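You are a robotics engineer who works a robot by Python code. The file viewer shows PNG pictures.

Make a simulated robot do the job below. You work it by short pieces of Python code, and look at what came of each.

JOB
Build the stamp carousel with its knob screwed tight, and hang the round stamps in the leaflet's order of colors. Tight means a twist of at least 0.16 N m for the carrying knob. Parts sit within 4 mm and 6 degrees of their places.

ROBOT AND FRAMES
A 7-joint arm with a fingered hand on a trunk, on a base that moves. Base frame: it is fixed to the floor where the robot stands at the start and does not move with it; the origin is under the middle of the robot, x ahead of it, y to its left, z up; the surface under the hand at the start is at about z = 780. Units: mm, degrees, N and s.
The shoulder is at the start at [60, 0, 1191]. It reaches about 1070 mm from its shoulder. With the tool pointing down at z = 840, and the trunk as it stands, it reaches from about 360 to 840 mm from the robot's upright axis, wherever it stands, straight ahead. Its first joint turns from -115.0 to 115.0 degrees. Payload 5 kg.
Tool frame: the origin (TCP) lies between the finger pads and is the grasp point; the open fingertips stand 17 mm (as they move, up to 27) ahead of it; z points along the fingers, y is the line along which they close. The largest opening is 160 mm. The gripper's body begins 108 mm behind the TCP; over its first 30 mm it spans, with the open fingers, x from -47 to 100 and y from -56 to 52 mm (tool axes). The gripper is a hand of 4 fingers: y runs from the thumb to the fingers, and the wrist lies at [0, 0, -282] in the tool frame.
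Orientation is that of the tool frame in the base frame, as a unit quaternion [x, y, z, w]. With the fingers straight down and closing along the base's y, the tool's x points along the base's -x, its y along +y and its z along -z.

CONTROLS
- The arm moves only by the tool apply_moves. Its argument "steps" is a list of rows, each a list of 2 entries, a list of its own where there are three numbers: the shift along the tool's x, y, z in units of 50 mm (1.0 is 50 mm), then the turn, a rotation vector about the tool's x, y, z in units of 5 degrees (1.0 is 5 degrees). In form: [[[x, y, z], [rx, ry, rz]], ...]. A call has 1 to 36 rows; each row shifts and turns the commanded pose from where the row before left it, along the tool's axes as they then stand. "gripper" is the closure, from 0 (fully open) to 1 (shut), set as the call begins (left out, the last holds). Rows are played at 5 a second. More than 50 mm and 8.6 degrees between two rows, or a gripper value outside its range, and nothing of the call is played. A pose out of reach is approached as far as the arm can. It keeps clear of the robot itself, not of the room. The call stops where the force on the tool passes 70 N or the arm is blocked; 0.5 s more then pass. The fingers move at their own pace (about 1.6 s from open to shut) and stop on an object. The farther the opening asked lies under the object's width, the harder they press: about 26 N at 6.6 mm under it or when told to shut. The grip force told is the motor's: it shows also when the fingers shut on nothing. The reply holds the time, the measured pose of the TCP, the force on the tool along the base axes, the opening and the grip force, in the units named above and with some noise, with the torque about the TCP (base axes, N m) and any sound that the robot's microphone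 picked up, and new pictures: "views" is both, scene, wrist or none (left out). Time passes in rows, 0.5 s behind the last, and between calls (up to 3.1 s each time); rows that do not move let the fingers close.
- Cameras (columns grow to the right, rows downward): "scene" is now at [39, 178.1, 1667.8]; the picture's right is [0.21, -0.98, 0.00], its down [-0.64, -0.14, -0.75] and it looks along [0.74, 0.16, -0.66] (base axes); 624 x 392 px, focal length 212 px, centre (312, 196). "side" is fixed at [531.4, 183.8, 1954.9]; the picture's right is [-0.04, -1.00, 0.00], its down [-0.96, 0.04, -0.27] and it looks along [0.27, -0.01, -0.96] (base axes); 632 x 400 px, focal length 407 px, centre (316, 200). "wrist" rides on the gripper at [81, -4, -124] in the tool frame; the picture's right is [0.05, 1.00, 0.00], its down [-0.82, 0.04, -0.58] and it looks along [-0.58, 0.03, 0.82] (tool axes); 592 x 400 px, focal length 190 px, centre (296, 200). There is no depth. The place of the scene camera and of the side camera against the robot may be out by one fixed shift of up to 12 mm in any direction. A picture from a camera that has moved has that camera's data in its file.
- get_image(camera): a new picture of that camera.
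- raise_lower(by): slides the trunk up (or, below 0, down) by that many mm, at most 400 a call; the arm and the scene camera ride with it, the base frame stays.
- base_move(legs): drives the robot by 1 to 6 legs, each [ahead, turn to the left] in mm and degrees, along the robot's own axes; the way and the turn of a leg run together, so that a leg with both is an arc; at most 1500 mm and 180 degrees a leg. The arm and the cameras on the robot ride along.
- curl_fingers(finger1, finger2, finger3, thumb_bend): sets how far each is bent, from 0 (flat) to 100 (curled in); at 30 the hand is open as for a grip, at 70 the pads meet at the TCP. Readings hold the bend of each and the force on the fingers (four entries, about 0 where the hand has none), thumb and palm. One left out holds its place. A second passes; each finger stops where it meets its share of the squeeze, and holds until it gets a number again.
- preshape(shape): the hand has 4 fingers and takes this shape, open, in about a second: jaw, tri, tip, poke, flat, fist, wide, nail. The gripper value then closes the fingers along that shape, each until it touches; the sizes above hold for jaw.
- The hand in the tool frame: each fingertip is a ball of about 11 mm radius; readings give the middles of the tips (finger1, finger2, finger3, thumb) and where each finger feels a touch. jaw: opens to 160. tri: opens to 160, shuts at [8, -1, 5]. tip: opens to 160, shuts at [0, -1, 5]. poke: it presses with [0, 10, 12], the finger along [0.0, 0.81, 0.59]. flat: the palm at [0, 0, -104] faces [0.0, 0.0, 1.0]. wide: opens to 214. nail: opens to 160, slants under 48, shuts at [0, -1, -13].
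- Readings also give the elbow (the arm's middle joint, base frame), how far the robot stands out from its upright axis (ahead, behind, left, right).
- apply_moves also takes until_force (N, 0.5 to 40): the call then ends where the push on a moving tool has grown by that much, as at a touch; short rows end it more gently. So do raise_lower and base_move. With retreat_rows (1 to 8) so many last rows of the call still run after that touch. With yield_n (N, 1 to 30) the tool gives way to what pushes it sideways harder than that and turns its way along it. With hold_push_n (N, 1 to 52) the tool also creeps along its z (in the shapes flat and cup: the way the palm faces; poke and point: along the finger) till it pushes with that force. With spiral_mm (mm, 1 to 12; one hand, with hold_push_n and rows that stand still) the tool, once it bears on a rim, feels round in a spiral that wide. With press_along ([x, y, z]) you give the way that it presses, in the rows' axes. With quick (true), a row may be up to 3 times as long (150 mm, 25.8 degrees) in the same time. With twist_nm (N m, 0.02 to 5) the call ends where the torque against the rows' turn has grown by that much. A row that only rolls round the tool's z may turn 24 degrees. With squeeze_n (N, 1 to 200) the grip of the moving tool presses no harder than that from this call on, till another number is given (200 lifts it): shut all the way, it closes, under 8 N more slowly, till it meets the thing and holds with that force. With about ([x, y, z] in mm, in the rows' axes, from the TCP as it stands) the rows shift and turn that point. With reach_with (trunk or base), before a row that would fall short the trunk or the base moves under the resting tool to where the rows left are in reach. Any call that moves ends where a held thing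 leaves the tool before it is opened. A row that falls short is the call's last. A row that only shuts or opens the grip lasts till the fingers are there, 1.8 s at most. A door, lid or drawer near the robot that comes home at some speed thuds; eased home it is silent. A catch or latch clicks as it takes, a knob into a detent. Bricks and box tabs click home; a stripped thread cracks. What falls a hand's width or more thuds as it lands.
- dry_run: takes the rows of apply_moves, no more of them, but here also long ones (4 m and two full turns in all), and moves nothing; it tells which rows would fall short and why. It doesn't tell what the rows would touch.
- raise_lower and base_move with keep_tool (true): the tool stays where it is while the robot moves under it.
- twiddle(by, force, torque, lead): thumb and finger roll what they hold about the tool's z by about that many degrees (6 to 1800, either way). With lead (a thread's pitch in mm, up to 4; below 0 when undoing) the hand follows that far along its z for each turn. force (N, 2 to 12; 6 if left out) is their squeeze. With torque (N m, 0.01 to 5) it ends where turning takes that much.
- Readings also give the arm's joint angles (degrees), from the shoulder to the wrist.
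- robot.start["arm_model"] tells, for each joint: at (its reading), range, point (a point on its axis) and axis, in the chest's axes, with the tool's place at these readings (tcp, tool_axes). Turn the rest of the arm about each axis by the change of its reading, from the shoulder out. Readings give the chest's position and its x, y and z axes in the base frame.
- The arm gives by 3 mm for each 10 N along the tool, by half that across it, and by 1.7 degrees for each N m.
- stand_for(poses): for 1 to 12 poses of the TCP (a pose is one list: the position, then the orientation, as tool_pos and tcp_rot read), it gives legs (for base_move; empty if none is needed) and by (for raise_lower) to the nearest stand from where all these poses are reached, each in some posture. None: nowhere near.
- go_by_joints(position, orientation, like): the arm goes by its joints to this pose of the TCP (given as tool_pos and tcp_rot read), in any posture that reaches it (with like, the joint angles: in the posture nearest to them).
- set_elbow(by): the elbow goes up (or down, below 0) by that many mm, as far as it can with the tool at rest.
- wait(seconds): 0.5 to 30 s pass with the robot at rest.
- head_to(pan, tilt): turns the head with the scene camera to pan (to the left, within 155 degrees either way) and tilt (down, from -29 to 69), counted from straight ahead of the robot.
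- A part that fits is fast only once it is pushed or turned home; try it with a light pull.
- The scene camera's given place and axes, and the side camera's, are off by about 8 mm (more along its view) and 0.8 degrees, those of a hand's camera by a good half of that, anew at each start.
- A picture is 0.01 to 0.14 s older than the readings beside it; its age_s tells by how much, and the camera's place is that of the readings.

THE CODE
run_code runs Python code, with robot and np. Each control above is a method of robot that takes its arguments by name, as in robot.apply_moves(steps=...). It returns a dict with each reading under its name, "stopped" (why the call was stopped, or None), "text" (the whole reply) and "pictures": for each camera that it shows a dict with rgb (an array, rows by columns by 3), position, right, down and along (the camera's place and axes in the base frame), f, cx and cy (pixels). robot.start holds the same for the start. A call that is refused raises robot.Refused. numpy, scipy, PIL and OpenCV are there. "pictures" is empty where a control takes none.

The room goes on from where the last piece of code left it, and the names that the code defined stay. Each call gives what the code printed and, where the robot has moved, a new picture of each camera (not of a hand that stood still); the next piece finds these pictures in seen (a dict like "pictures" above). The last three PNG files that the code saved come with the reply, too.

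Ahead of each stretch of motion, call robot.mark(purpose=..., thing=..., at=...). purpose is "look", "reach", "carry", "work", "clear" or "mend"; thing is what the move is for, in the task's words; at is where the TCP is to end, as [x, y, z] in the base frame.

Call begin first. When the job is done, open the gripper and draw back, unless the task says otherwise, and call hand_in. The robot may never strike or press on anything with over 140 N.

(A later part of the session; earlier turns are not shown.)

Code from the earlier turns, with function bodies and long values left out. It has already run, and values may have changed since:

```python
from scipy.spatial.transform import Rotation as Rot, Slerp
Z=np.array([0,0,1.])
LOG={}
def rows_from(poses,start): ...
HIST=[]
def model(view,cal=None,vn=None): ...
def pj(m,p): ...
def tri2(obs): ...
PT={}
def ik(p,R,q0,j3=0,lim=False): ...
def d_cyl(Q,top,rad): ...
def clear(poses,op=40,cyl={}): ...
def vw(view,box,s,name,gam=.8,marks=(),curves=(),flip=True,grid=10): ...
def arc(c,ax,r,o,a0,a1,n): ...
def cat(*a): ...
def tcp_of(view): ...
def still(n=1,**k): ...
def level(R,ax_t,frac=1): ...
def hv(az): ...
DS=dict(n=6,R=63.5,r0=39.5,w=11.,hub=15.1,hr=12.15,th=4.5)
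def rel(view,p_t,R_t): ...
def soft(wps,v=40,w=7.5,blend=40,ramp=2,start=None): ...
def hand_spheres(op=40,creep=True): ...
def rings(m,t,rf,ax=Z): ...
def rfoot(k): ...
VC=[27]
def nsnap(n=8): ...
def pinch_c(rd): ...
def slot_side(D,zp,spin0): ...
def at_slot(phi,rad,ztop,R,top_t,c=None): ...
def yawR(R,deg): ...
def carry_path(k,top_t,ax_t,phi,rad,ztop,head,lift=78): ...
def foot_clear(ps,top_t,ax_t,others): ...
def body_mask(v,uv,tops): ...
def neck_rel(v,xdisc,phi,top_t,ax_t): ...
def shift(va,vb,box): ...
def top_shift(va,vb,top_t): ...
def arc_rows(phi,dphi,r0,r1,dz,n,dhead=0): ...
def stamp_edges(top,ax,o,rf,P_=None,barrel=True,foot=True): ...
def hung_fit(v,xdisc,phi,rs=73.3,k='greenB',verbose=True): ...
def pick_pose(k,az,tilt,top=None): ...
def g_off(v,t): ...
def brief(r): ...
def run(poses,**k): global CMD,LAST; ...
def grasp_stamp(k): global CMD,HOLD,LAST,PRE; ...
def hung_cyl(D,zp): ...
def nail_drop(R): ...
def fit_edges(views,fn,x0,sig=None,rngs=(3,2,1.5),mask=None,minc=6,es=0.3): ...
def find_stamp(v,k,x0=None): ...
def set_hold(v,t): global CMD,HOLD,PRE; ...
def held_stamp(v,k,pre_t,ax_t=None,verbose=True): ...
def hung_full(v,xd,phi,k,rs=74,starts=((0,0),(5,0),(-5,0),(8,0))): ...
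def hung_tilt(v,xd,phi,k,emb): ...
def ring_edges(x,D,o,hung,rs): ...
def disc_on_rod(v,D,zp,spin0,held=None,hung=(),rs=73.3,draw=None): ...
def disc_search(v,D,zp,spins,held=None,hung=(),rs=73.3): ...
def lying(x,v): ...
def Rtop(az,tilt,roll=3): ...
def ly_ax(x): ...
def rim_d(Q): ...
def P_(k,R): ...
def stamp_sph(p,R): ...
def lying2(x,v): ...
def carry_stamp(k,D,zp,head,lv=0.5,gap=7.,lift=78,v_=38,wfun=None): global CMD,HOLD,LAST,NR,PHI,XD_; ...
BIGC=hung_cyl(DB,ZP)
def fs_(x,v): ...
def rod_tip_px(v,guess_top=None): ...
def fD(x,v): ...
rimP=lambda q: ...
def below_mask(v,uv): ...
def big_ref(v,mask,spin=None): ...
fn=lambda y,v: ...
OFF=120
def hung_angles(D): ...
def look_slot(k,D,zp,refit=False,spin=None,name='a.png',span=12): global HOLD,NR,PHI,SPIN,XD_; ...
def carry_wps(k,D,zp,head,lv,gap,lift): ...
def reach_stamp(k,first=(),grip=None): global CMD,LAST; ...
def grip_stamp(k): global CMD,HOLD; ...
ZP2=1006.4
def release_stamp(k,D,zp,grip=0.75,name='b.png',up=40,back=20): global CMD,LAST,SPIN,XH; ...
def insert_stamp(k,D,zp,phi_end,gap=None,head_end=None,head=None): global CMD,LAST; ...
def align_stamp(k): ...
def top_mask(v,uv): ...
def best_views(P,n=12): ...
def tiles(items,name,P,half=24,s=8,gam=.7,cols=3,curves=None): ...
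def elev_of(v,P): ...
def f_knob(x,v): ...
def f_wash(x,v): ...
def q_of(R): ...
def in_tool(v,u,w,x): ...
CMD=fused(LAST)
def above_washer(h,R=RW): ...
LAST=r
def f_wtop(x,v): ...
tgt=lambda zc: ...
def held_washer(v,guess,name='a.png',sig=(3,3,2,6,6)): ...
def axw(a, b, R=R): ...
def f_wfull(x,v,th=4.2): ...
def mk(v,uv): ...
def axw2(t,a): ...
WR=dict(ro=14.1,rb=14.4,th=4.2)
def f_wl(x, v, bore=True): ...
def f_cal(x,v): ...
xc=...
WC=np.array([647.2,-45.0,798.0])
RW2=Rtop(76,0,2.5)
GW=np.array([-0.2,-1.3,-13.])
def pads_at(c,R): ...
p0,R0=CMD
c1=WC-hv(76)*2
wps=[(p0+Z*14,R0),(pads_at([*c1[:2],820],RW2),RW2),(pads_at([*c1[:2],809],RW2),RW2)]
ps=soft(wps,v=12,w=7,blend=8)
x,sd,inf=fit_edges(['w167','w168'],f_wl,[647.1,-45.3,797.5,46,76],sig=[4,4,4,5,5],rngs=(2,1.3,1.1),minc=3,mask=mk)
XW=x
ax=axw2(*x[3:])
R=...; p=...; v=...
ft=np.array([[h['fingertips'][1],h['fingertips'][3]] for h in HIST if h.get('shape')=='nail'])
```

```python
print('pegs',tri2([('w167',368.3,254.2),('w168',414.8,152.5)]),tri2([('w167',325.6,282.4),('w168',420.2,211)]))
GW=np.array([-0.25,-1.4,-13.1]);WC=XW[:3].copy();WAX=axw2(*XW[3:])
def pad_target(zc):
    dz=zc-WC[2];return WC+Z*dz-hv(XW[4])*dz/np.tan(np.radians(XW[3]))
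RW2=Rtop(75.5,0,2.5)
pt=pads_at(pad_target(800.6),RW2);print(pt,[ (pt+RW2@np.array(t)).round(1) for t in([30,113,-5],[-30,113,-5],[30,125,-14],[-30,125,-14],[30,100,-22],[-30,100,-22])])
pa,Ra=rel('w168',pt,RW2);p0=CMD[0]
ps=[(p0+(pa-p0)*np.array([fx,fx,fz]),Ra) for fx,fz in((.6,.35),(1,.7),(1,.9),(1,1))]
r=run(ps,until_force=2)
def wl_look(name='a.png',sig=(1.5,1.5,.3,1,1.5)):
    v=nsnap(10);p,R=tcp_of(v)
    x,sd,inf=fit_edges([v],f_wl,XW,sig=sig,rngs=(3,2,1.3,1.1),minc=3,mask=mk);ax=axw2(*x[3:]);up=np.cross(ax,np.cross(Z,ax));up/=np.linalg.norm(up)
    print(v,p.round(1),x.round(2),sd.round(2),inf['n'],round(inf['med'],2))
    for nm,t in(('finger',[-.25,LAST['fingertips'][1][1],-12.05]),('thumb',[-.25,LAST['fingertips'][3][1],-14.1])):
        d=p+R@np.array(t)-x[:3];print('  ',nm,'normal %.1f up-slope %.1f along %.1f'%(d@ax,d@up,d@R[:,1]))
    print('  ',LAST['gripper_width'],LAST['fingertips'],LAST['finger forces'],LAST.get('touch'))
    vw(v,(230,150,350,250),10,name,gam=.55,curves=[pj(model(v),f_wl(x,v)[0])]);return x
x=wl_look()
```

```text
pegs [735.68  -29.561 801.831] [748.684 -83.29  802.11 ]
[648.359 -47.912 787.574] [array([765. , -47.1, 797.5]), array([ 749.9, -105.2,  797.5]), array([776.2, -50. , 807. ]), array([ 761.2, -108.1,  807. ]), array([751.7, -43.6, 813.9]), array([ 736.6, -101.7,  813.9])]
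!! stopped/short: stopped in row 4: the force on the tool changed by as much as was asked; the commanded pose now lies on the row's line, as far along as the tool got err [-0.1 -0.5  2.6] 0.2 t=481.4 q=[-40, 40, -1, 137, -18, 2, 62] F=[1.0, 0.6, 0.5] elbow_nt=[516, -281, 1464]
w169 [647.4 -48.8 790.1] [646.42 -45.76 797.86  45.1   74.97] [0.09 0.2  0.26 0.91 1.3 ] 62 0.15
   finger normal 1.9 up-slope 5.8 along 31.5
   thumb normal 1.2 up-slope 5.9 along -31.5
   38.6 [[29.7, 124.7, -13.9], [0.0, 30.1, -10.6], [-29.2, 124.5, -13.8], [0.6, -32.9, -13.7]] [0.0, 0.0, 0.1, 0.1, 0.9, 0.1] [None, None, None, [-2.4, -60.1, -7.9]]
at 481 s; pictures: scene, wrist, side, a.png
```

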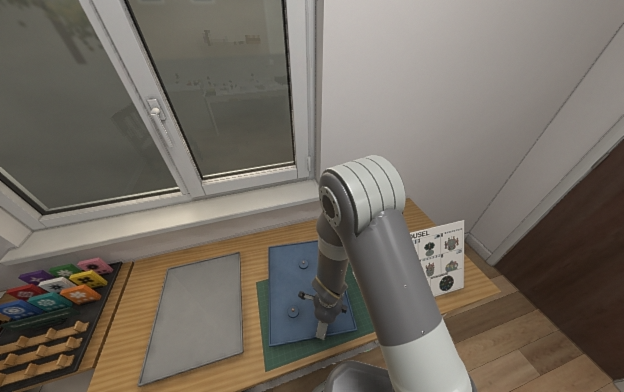

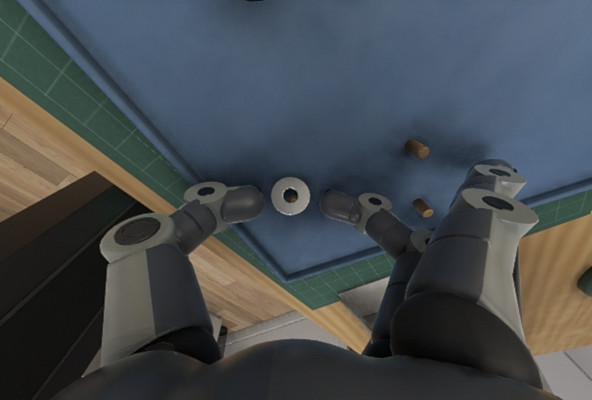

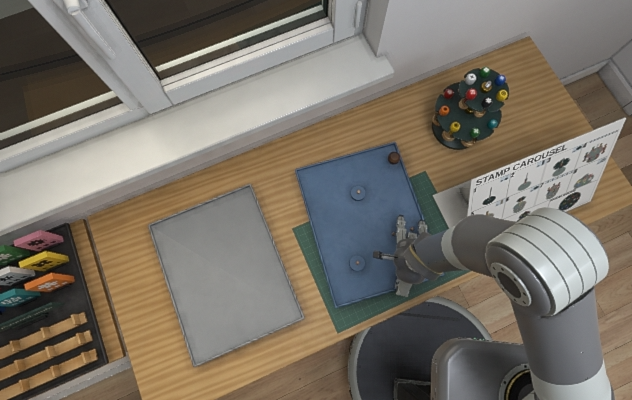

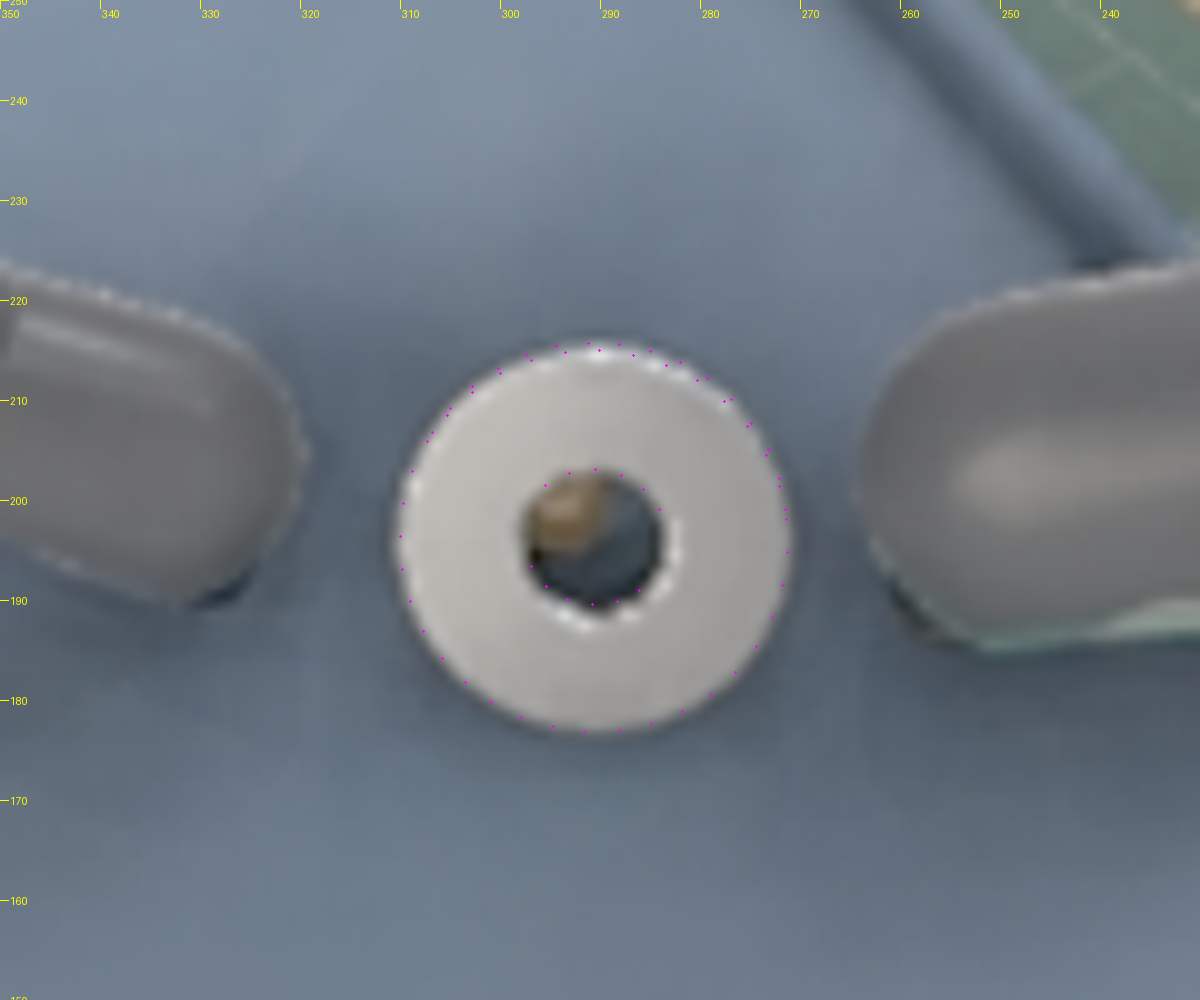

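```python
p0,R0=CMD;mv=-Z*2.5+hv(75)*.3
r=run([(p0,R0),(p0+mv*.5,R0),(p0+mv,R0)],gripper=0.79)
x=wl_look()
```

```text
err [ 0.9 -0.1  1.4] 0.1 t=482.7 q=[-40, 40, -2, 137, -18, 2, 62] F=[1.4, 0.1, 1.1] elbow_nt=[514, -278, 1462]
w170 [648.1 -49.2 788.4] [647.45 -45.96 797.92  45.01  75.33] [0.08 0.19 0.25 0.9  1.38] 62 0.13
   finger normal 0.3 up-slope 4.8 along 28.8
   thumb normal 0.0 up-slope 4.7 along -28.4
   33.4 [[30.3, 123.9, -14.9], [0.2, 27.7, -10.2], [-30.2, 121.7, -12.3], [0.1, -29.5, -13.3]] [0.1, 0.0, 0.0, 0.1, 1.8, 0.1] [None, None, None, [-3.8, -59.8, -9.0]]
at 483 s; pictures: scene, wrist, side, a.png
```

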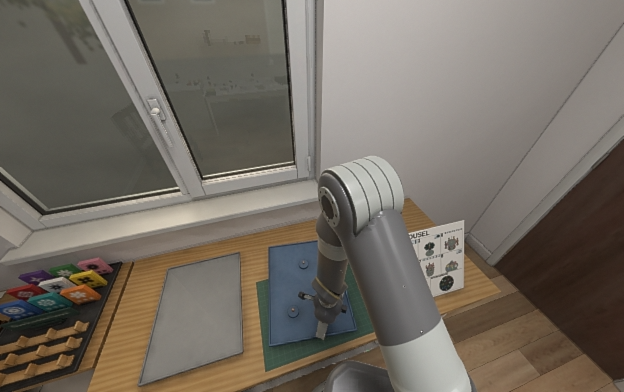

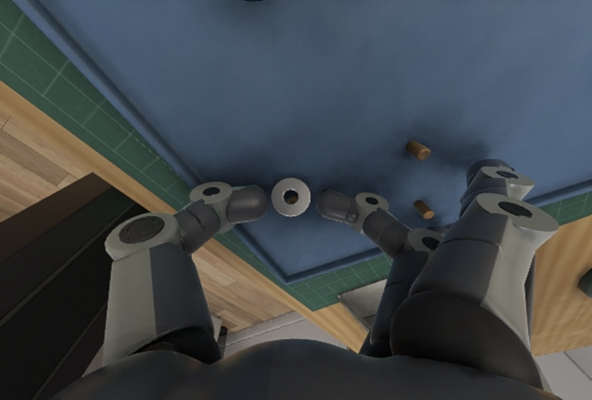

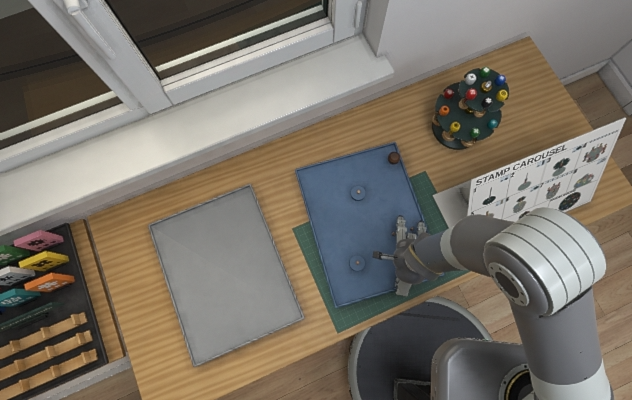

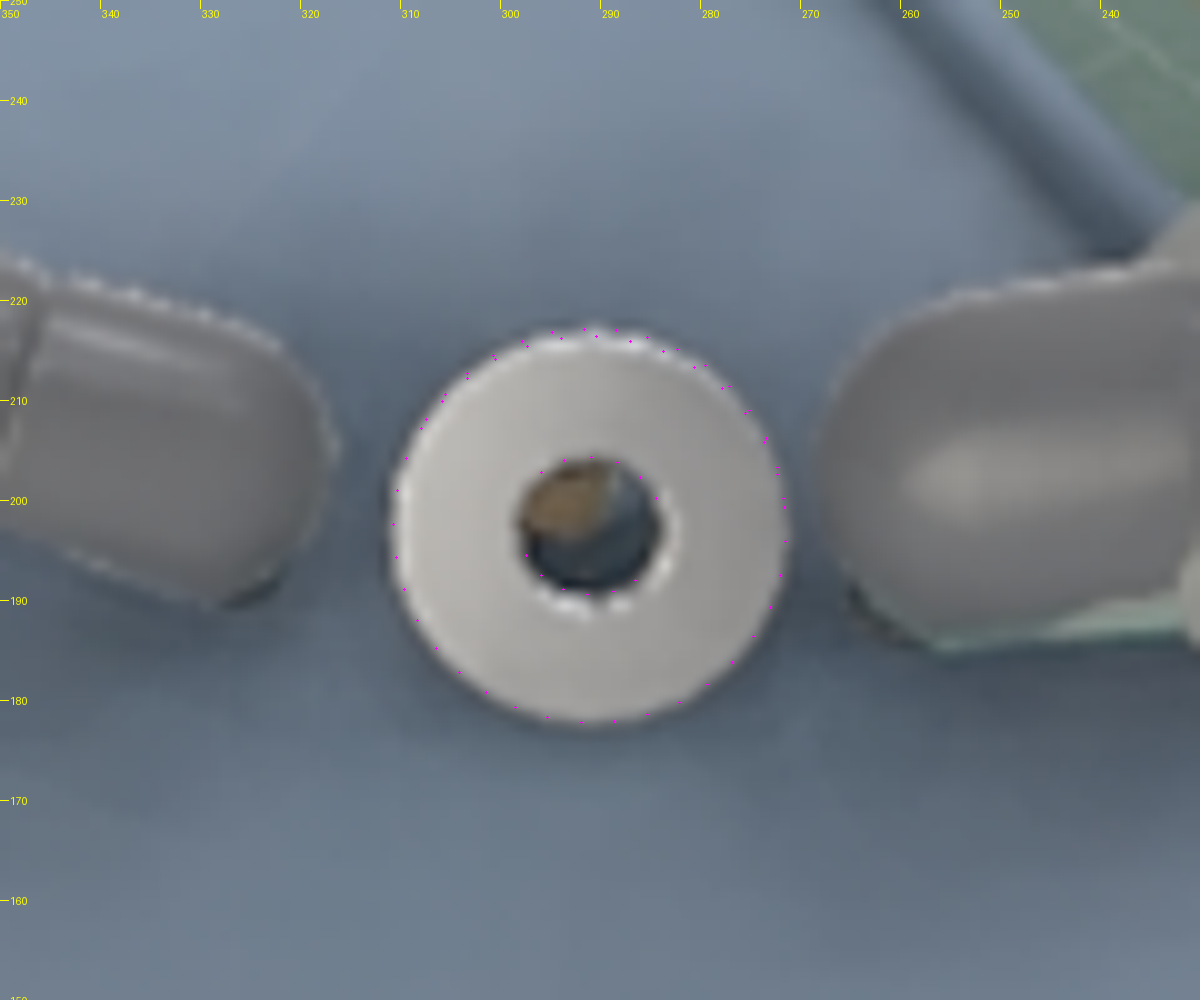

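```python
r=still(5,gripper=0.855,squeeze_n=5)
x=wl_look(sig=(2,2,1,5,5))
```

```text
err [ 0.5 -0.1  1.4] 0.2 t=484.8 q=[-40, 40, -2, 137, -18, 2, 62] F=[0.1, -0.8, 1.6] elbow_nt=[514, -278, 1464]
w171 [647.3 -48.4 788.6] [647.37 -44.88 798.    40.21  76.79] [0.14 0.38 0.56 2.09 3.54] 48 0.2
   finger normal -0.1 up-slope 5.5 along 21.1
   thumb normal 0.7 up-slope 4.8 along -24.5
   22.4 [[29.9, 115.6, -7.2], [-0.1, 20.6, -12.3], [-30.0, 117.9, -9.3], [0.7, -25.0, -14.6]] [0.0, 1.9, 0.0, 0.0, 1.6, 0.0] [None, [0.0, 12.6, -10.2], None, [0.2, -13.7, -12.7]]
at 485 s; pictures: scene, wrist, side, a.png
```

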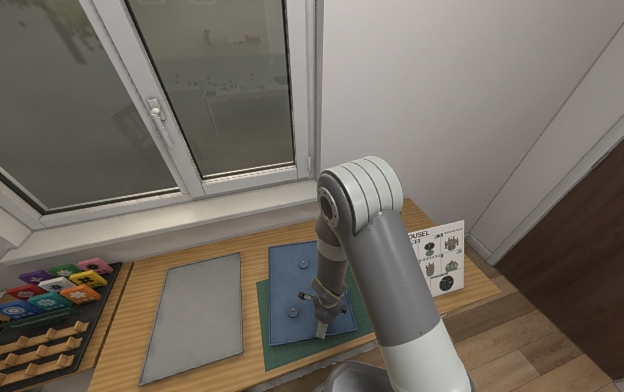

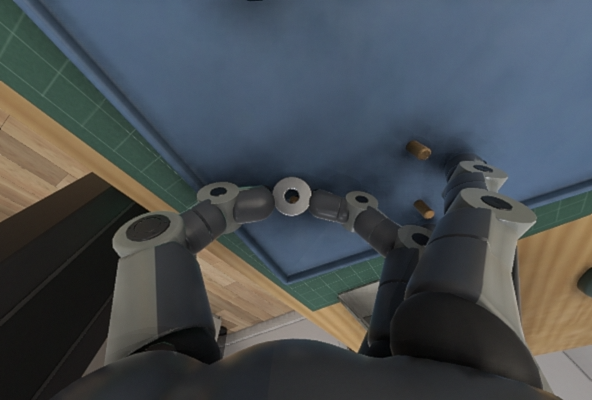

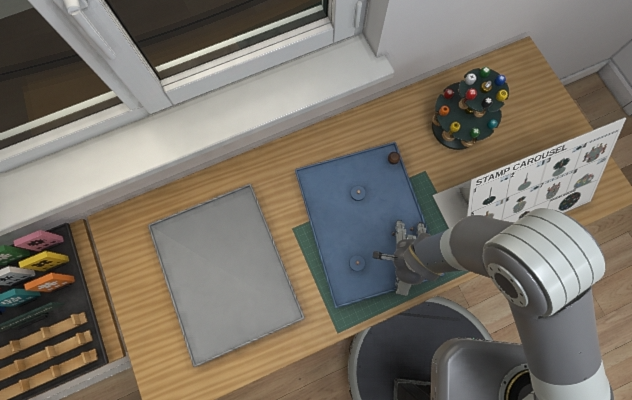

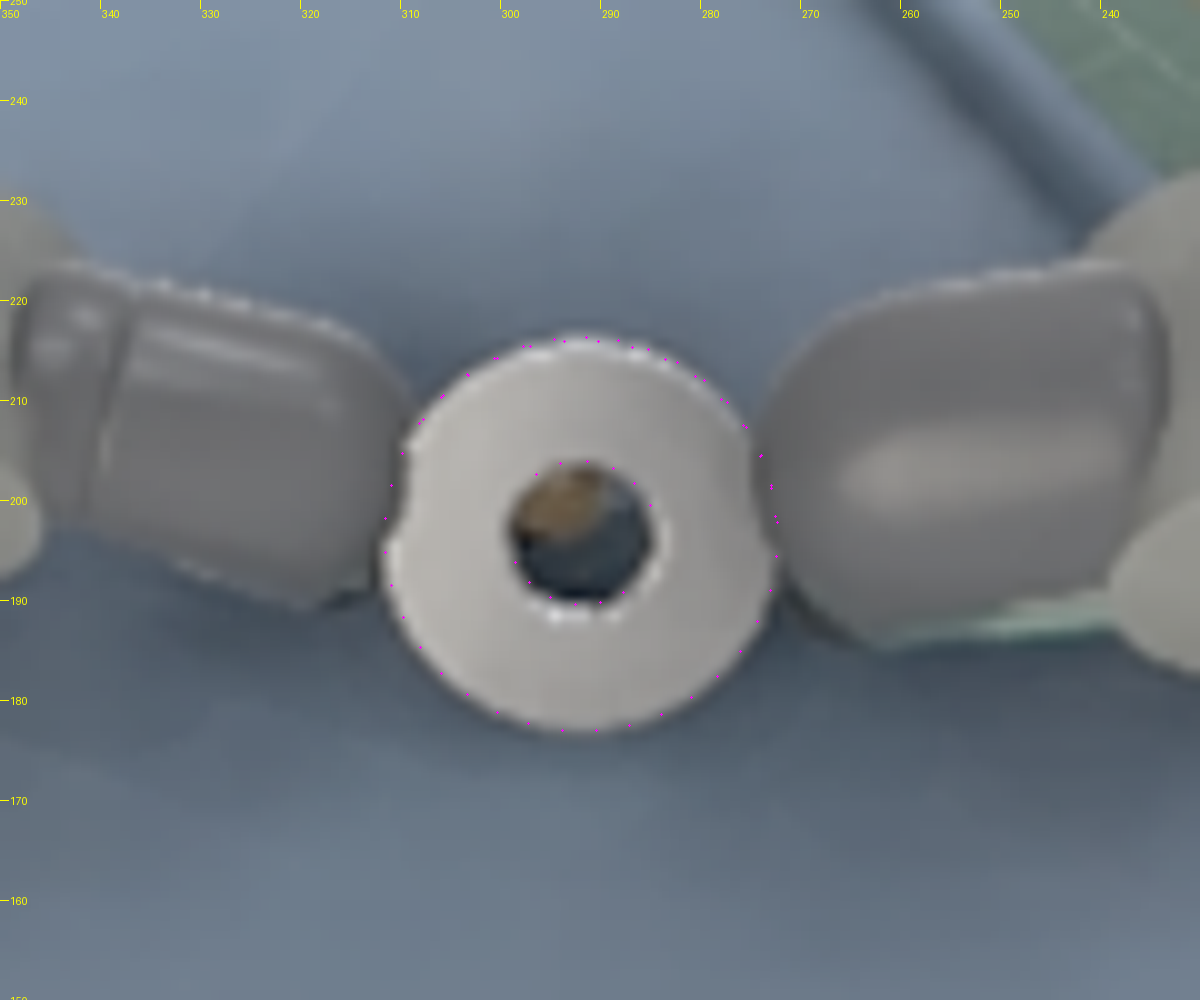

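```python
r=still(4,gripper=0.88,squeeze_n=6)
x=wl_look(sig=(2,2,1,5,5))
print(shift('w171','w%d'%VC[0],(276,174,308,220)),LAST['gripper_force'])
```

```text
err [ 1.7 -1.1  2.4] 0.8 t=486.1 q=[-41, 40, -3, 137, -17, 1, 63] F=[2.4, -0.9, 4.7] elbow_nt=[511, -275, 1461]
w172 [648.2 -48.8 790.1] [647.98 -45.46 798.5   39.94  77.52] [0.13 0.36 0.52 2.07 3.77] 45 0.15
   finger normal 0.9 up-slope 6.2 along 20.3
   thumb normal 1.7 up-slope 4.9 along -23.4
   21.3 [[30.1, 106.5, 0.5], [-0.1, 19.7, -12.3], [-29.9, 105.6, -0.9], [0.8, -24.0, -13.8]] [2.4, 4.8, 2.7, 0.1, 4.9, 0.0] [[29.6, 105.2, 8.6], [0.2, 12.0, -11.7], [-30.6, 104.9, 7.7], [0.9, -13.7, -13.5]]
(array([-0.17, -0.49], dtype=float32), 0.98) 6.4
at 486 s; pictures: scene, wrist, side, a.png
```

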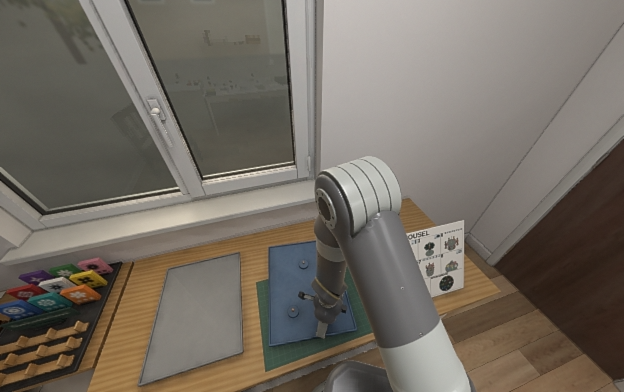

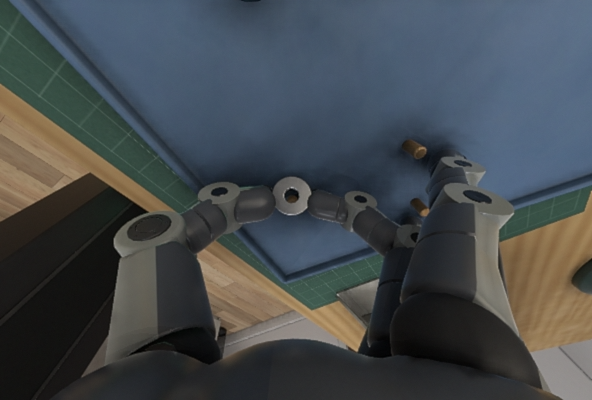

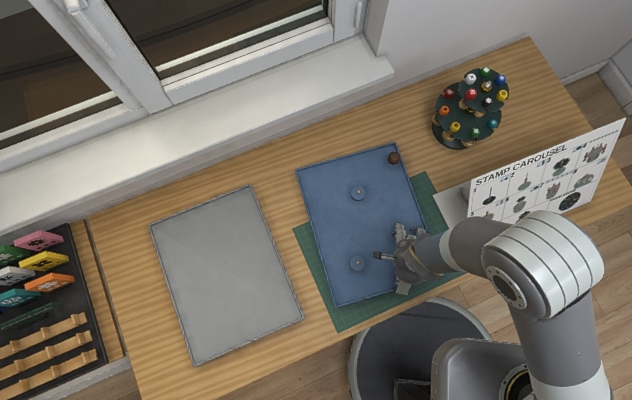

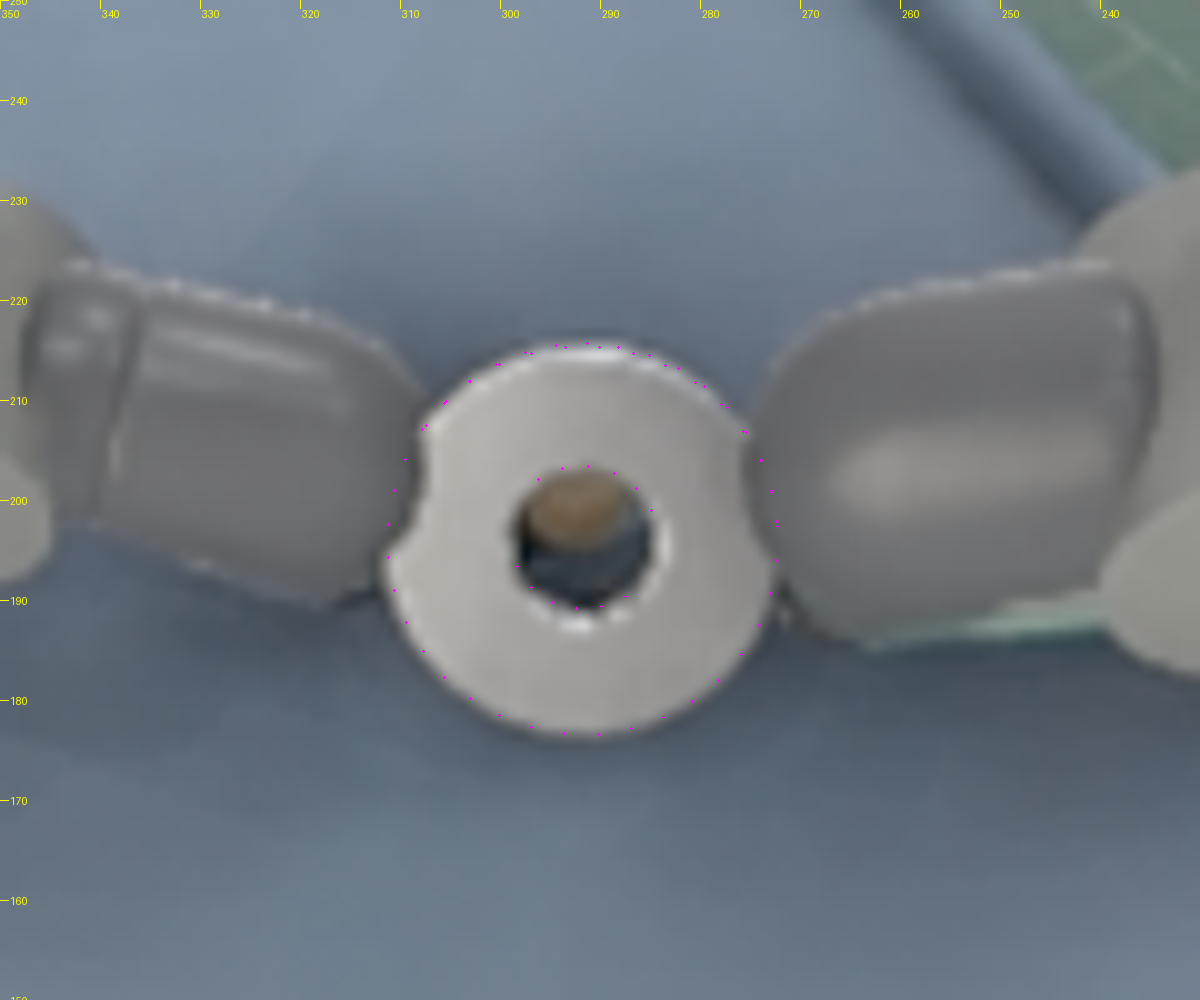

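```python
p0,R0=CMD;h=hv(75)
robot.mark(purpose='carry',thing='washer onto the rod',at=[1072,-246,1030])
r=run([(p0+Z*1.5+h*.8,R0),(p0+Z*5+h*2.5,R0),(p0+Z*11+h*3.5,R0),(p0+Z*20+h*4,R0),(p0+Z*28+h*4,R0),(p0+Z*32+h*4,R0)])
p_,R_=tcp_of('w172');WT=R_.T@(x[:3]-p_);WA=R_.T@axw2(45.5,75.5)
def wl_held(name='a.png',sig=(2,2,1,4,4),v=None,n=10):
    v=v or nsnap(n);p,R=tcp_of(v);m=model(v)
    def geo(y):
        return p+R@y[:3],R@Rot.from_rotvec(np.radians([y[3]*-WA[2],y[4],y[3]*WA[0]])).as_matrix()@WA
    def fn(y,v):
        c,ax=geo(y);o=m[0];return cat(arc(c+ax*1.7,ax,14.15,o,0,354,60),arc(c,ax,5.05,o,0,345,24))
    y,sd,inf=fit_edges([v],fn,[*WT,0,0],sig=sig,rngs=(3,2,1.3,1.1),minc=4,mask=mk)
    c,ax=geo(y);print(v,'tool',y.round(2),sd.round(2),inf['n'],round(inf['med'],2),'world',c.round(1),ax.round(3))
    print('  ',LAST['gripper_width'],LAST['fingertips'],LAST['finger forces'],LAST.get('touch'))
    vw(v,(240,155,340,240),12,name,gam=.6,curves=[pj(m,fn(y,v)[0])]);return y,c,ax
wl_held(v='w171');wl_held(v='w172');y,c,ax=wl_held()
```

```text
err [ 1.6 -0.6 -0.9] 0.1 t=487.5 q=[-38, 35, 0, 138, -18, 7, 60] F=[-0.1, 0.1, -0.1] elbow_nt=[489, -289, 1486]
w171 tool [ 3.34 -0.44 -9.33 -1.24  2.38] [0.47 0.08 0.69 2.76 2.63] 64 0.13 world [647.4 -45.  797.9] [0.156 0.666 0.729]
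   21.3 [[29.8, 100.5, 2.1], [-0.1, 19.7, -12.3], [-29.9, 100.6, 2.6], [0.8, -24.0, -13.8]] [0.0, 4.9, 0.1, 0.0, 4.9, 0.1] [None, [0.4, 12.5, -11.7], None, [1.1, -14.1, -12.1]]
w172 tool [ 3.48 -0.58 -8.98 -1.24  1.49] [0.46 0.09 0.69 2.81 2.5 ] 59 0.11 world [648.  -45.2 799.1] [0.152 0.679 0.718]
   21.3 [[29.8, 100.5, 2.1], [-0.1, 19.7, -12.3], [-29.9, 100.6, 2.6], [0.8, -24.0, -13.8]] [0.0, 4.9, 0.1, 0.0, 4.9, 0.1] [None, [0.4, 12.5, -11.7], None, [1.1, -14.1, -12.1]]
w173 tool [ 3.25 -0.57 -8.69 -1.94  1.81] [0.53 0.1  0.78 2.46 2.82] 55 0.13 world [648.7 -42.3 827.5] [0.147 0.676 0.722]
   21.3 [[29.8, 100.5, 2.1], [-0.1, 19.7, -12.3], [-29.9, 100.6, 2.6], [0.8, -24.0, -13.8]] [0.0, 4.9, 0.1, 0.0, 4.9, 0.1] [None, [0.4, 12.5, -11.7], None, [1.1, -14.1, -12.1]]
at 488 s; pictures: scene, wrist, side, a.png
```

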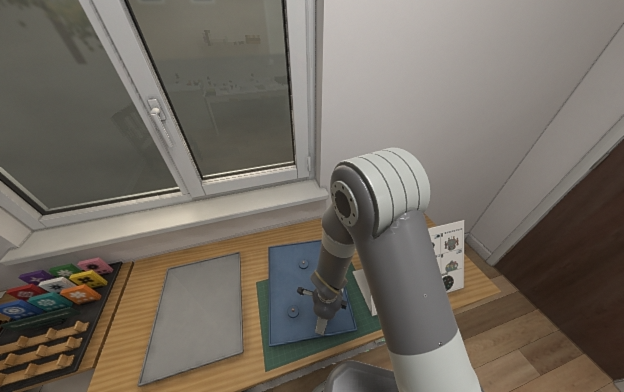

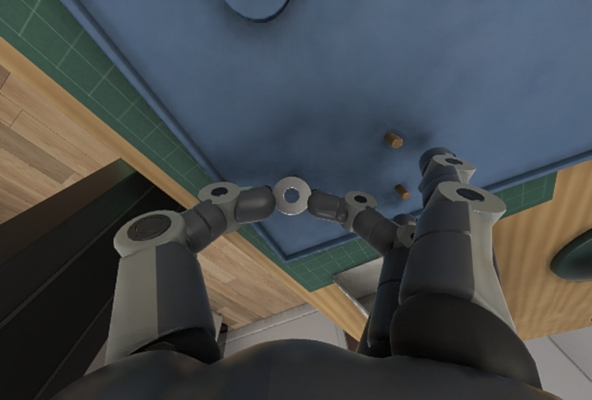

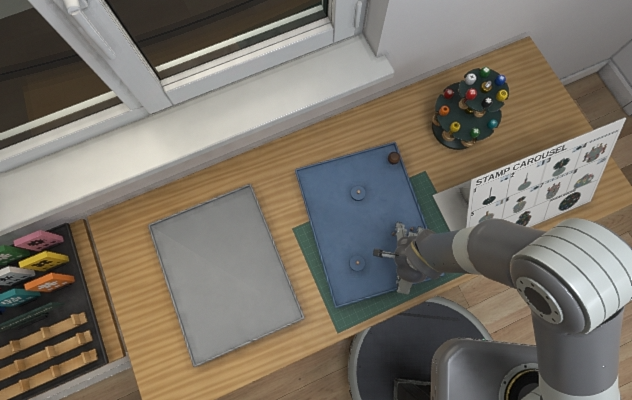

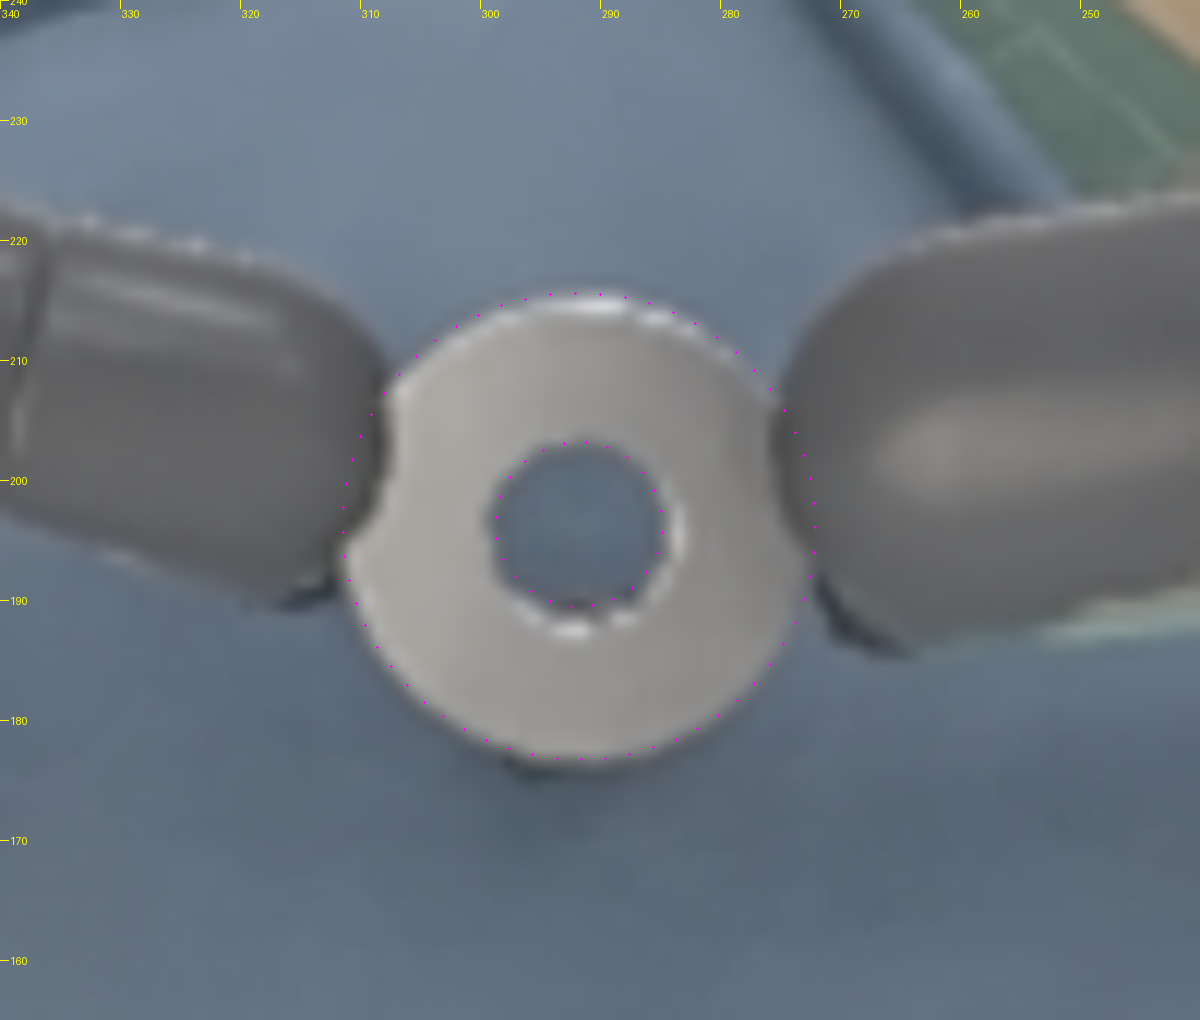

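```python
WT=np.array([3.4,-.55,-9.1]);print(WA)
def Rwash(az):
    return level2(Rtop(az,45.5,0))
def level2(R):
    for i in range(4):R=level(R,WA)
    return R
ROD=np.array([1065.8,-256.3]);
def wpose(z,R,xy=None): return np.array([*(ROD if xy is None else xy),z])-R@WT
RP=Rwash(38.5);print(RP@WA,RP[:,2])
p0,R0=CMD
wps=[(np.array([700,-20,960.]),Rtop(68,10,2)),(np.array([830,-20,1110.]),Rtop(55,28,1)),(np.array([990,-180,1125.]),Rwash(42)),(wpose(1075,RP),RP),(wpose(1056,RP),RP)]
ps=soft(wps,v=36,w=6,blend=45,ramp=3)
cy=dict(BIGC);cy.update(hung_cyl(DS,ZP2));cy['knob']=(np.array([961.4,-48.6,827.3]),18)
print(len(ps),clear(ps,24,cy))
print(robot.dry_run(steps=rows_from(ps,CMD))['text'])
q=LAST['joint angles']
for p,R in ps[::2]:
    q,e,pts=ik(p,R,q,10);print(p.round(),q.round(),round(e,2))
# knuckles against the stamps' rounded tops
prof=[(0,23.5),(7.5,23.5),(10.2,20),(11.6,15.5),(11.8,10)]
def stamp_gap(p,R,spin,op=0):
    S_=[([0,-24-op,-14],12.7),([0,-34.5-op,-19],13.5),([0,-45-op,-24],17.5),([0,19.7+op,-12.2],10.6),([0,31+op,-18],11),([0,43.5+op,-24],15),([7.7,-15.3-op,-1.5],.5),([-7.7,-15.3-op,-1.5],.5),([-7.7,-26-op,-1.5],.5),([-6,12+op,-1.5],.5),([-6,24+op,-1.5],.5)]
    out=[]
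    for c,rr in S_:
        q=p+R@np.array(c);d=99
        for a in range(6):
            s=ROD+44*hv(spin+OFF+60*a)[:2];hr=np.linalg.norm(q[:2]-s)
            for (r0,z0),(r1,z1) in zip(prof[:-1],prof[1:]):
                for f_ in np.linspace(0,1,6):d=min(d,np.hypot(hr-r0-(r1-r0)*f_,q[2]-ZP2-z0-(z1-z0)*f_)-rr)
        out.append(round(d,1))
    return out
for az in(34,38.5,42,46):
    R=Rwash(az);print(az,stamp_gap(wpose(1035.5,R),R,-245))
```

```text
[ 0.717  0.037 -0.696]
[ 0. -0.  1.] [ 0.577  0.426 -0.696]
23 {'leaf': (59, 7, 20), 'rod': (7, 22, 6), 'sleeve': (30, 22, 6), 'discS': (22, 22, 6), 'yellowS_h': (30, 22, 2), 'blueS_h': (8, 22, 0), 'greenS_h': (7, 22, 0), 'white_h': (12, 22, 6), 'redS_h': (0, 22, 6), 'black_h': (13, 22, 7)}
every row is in reach
fingertips at the last pose, as now bent (base frame): [[1149.0, -319.0, 1074.0], [1075.0, -275.0, 1059.0], [1118.0, -346.0, 1031.0], [1047.0, -242.0, 1059.0]]
[650. -44. 825.] [-29.  34.  10. 138. -50.  11.  88.] 0.0
[664. -37. 864.] [-28.  28.  10. 138. -24.  13.  62.] 0.0
[690. -25. 931.] [-25.  18.  10. 136.  -3.  21.  39.] 0.0
[727. -20. 992.] [-21.  11.  10. 133.   7.  29.  28.] 0.0
[ 775.  -20. 1046.] [-16.   8.  10. 128.  14.  34.  20.] 0.0
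[ 824.  -25. 1098.] [-11.   7.  10. 122.  20.  38.  14.] 0.0
[ 878.  -68. 1114.] [ -4.  10.  10. 119.  31.  38.   3.] 0.0
[ 929. -119. 1119.] [  4.  14.  10. 115.  41.  38. -10.] 0.0
[ 980. -170. 1121.] [ 10.  20.  10. 110.  49.  40. -19.] 0.0
[1029. -216. 1097.] [ 13.  28.  10. 102.  51.  40. -22.] 0.0
[1065. -250. 1065.] [ 15.  35.  10.  95.  49.  40. -22.] 0.0
[1070. -254. 1047.] [ 15.  37.  10.  94.  51.  39. -24.] 0.0
34 [np.float64(3.7), np.float64(0.9), np.float64(-0.3), np.float64(5.6), np.float64(0.5), np.float64(0.2), np.float64(19.2), np.float64(18.5), np.float64(8.5), np.float64(19.0), np.float64(7.6)]
38.5 [np.float64(4.9), np.float64(3.0), np.float64(2.4), np.float64(5.6), np.float64(0.3), np.float64(0.2), np.float64(18.6), np.float64(19.1), np.float64(9.7), np.float64(19.2), np.float64(8.3)]
42 [np.float64(5.3), np.float64(2.3), np.float64(0.6), np.float64(5.7), np.float64(0.3), np.float64(0.2), np.float64(18.2), np.float64(19.6), np.float64(10.7), np.float64(19.4), np.float64(9.0)]
46 [np.float64(4.1), np.float64(0.4), np.float64(-1.6), np.float64(5.9), np.float64(0.4), np.float64(0.2), np.float64(17.8), np.float64(20.2), np.float64(12.1), np.float64(19.7), np.float64(10.0)]
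at 488 s; pictures: scene, wrist, side
```

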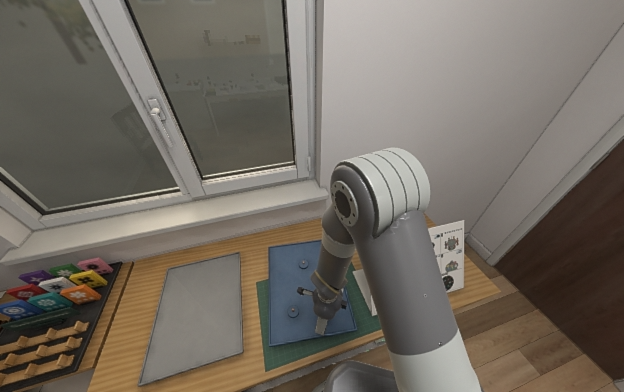

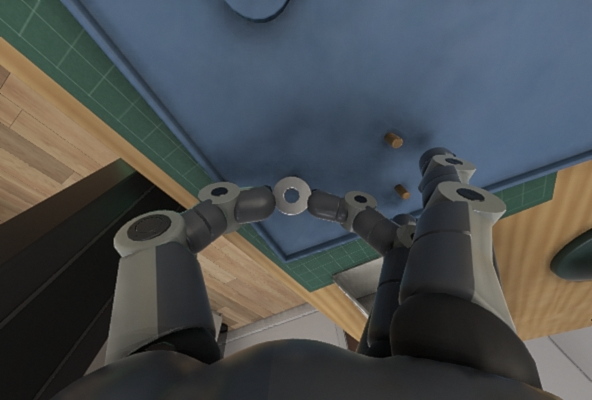

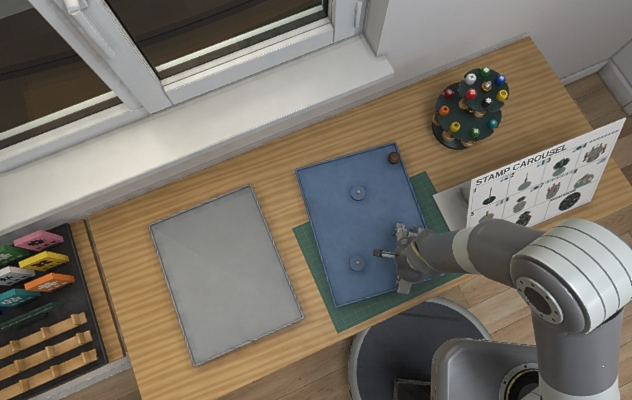

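```python
Sx,Sr=hand_spheres(24)
dm=min(min((d_cyl(p+Sx[11:]@R.T,np.array(t,float),rad)-Sr[11:]).min() for t,rad in list(cy.values())+[(PT['rod'],5)]) for p,R in ps+[(wpose(1035,RP),RP)]);print('idle',dm)
assert dm>12
r=run(ps)
y,c,ax=wl_held(name='b.png');v='w%d'%VC[0]
vw(v,(200,110,380,260),7,'a.png',gam=.7)
```

```text
idle 21.470896973814476
 err [-1.3 -0.1  1.6] 0.4 t=492.6 q=[26, 39, 25, 95, 40, 32, -15] F=[0.6, -0.2, -1.0] elbow_nt=[411, -544, 1464]
w174 tool [ 4.16 -0.62 -8.87 -2.42  0.73] [0.61 0.1  0.9  1.17 2.97] 57 0.16 world [1065.4 -255.9 1057.6] [-0.039  0.029  0.999]
   21.2 [[29.8, 100.5, 2.1], [-0.1, 19.7, -12.3], [-29.9, 100.6, 2.6], [0.8, -24.0, -13.8]] [0.0, 4.9, 0.1, 0.1, 4.7, 0.2] [None, [0.4, 11.9, -11.5], None, [1.6, -14.7, -12.1]]
at 493 s; pictures: scene, wrist, side, b.png, a.png
```

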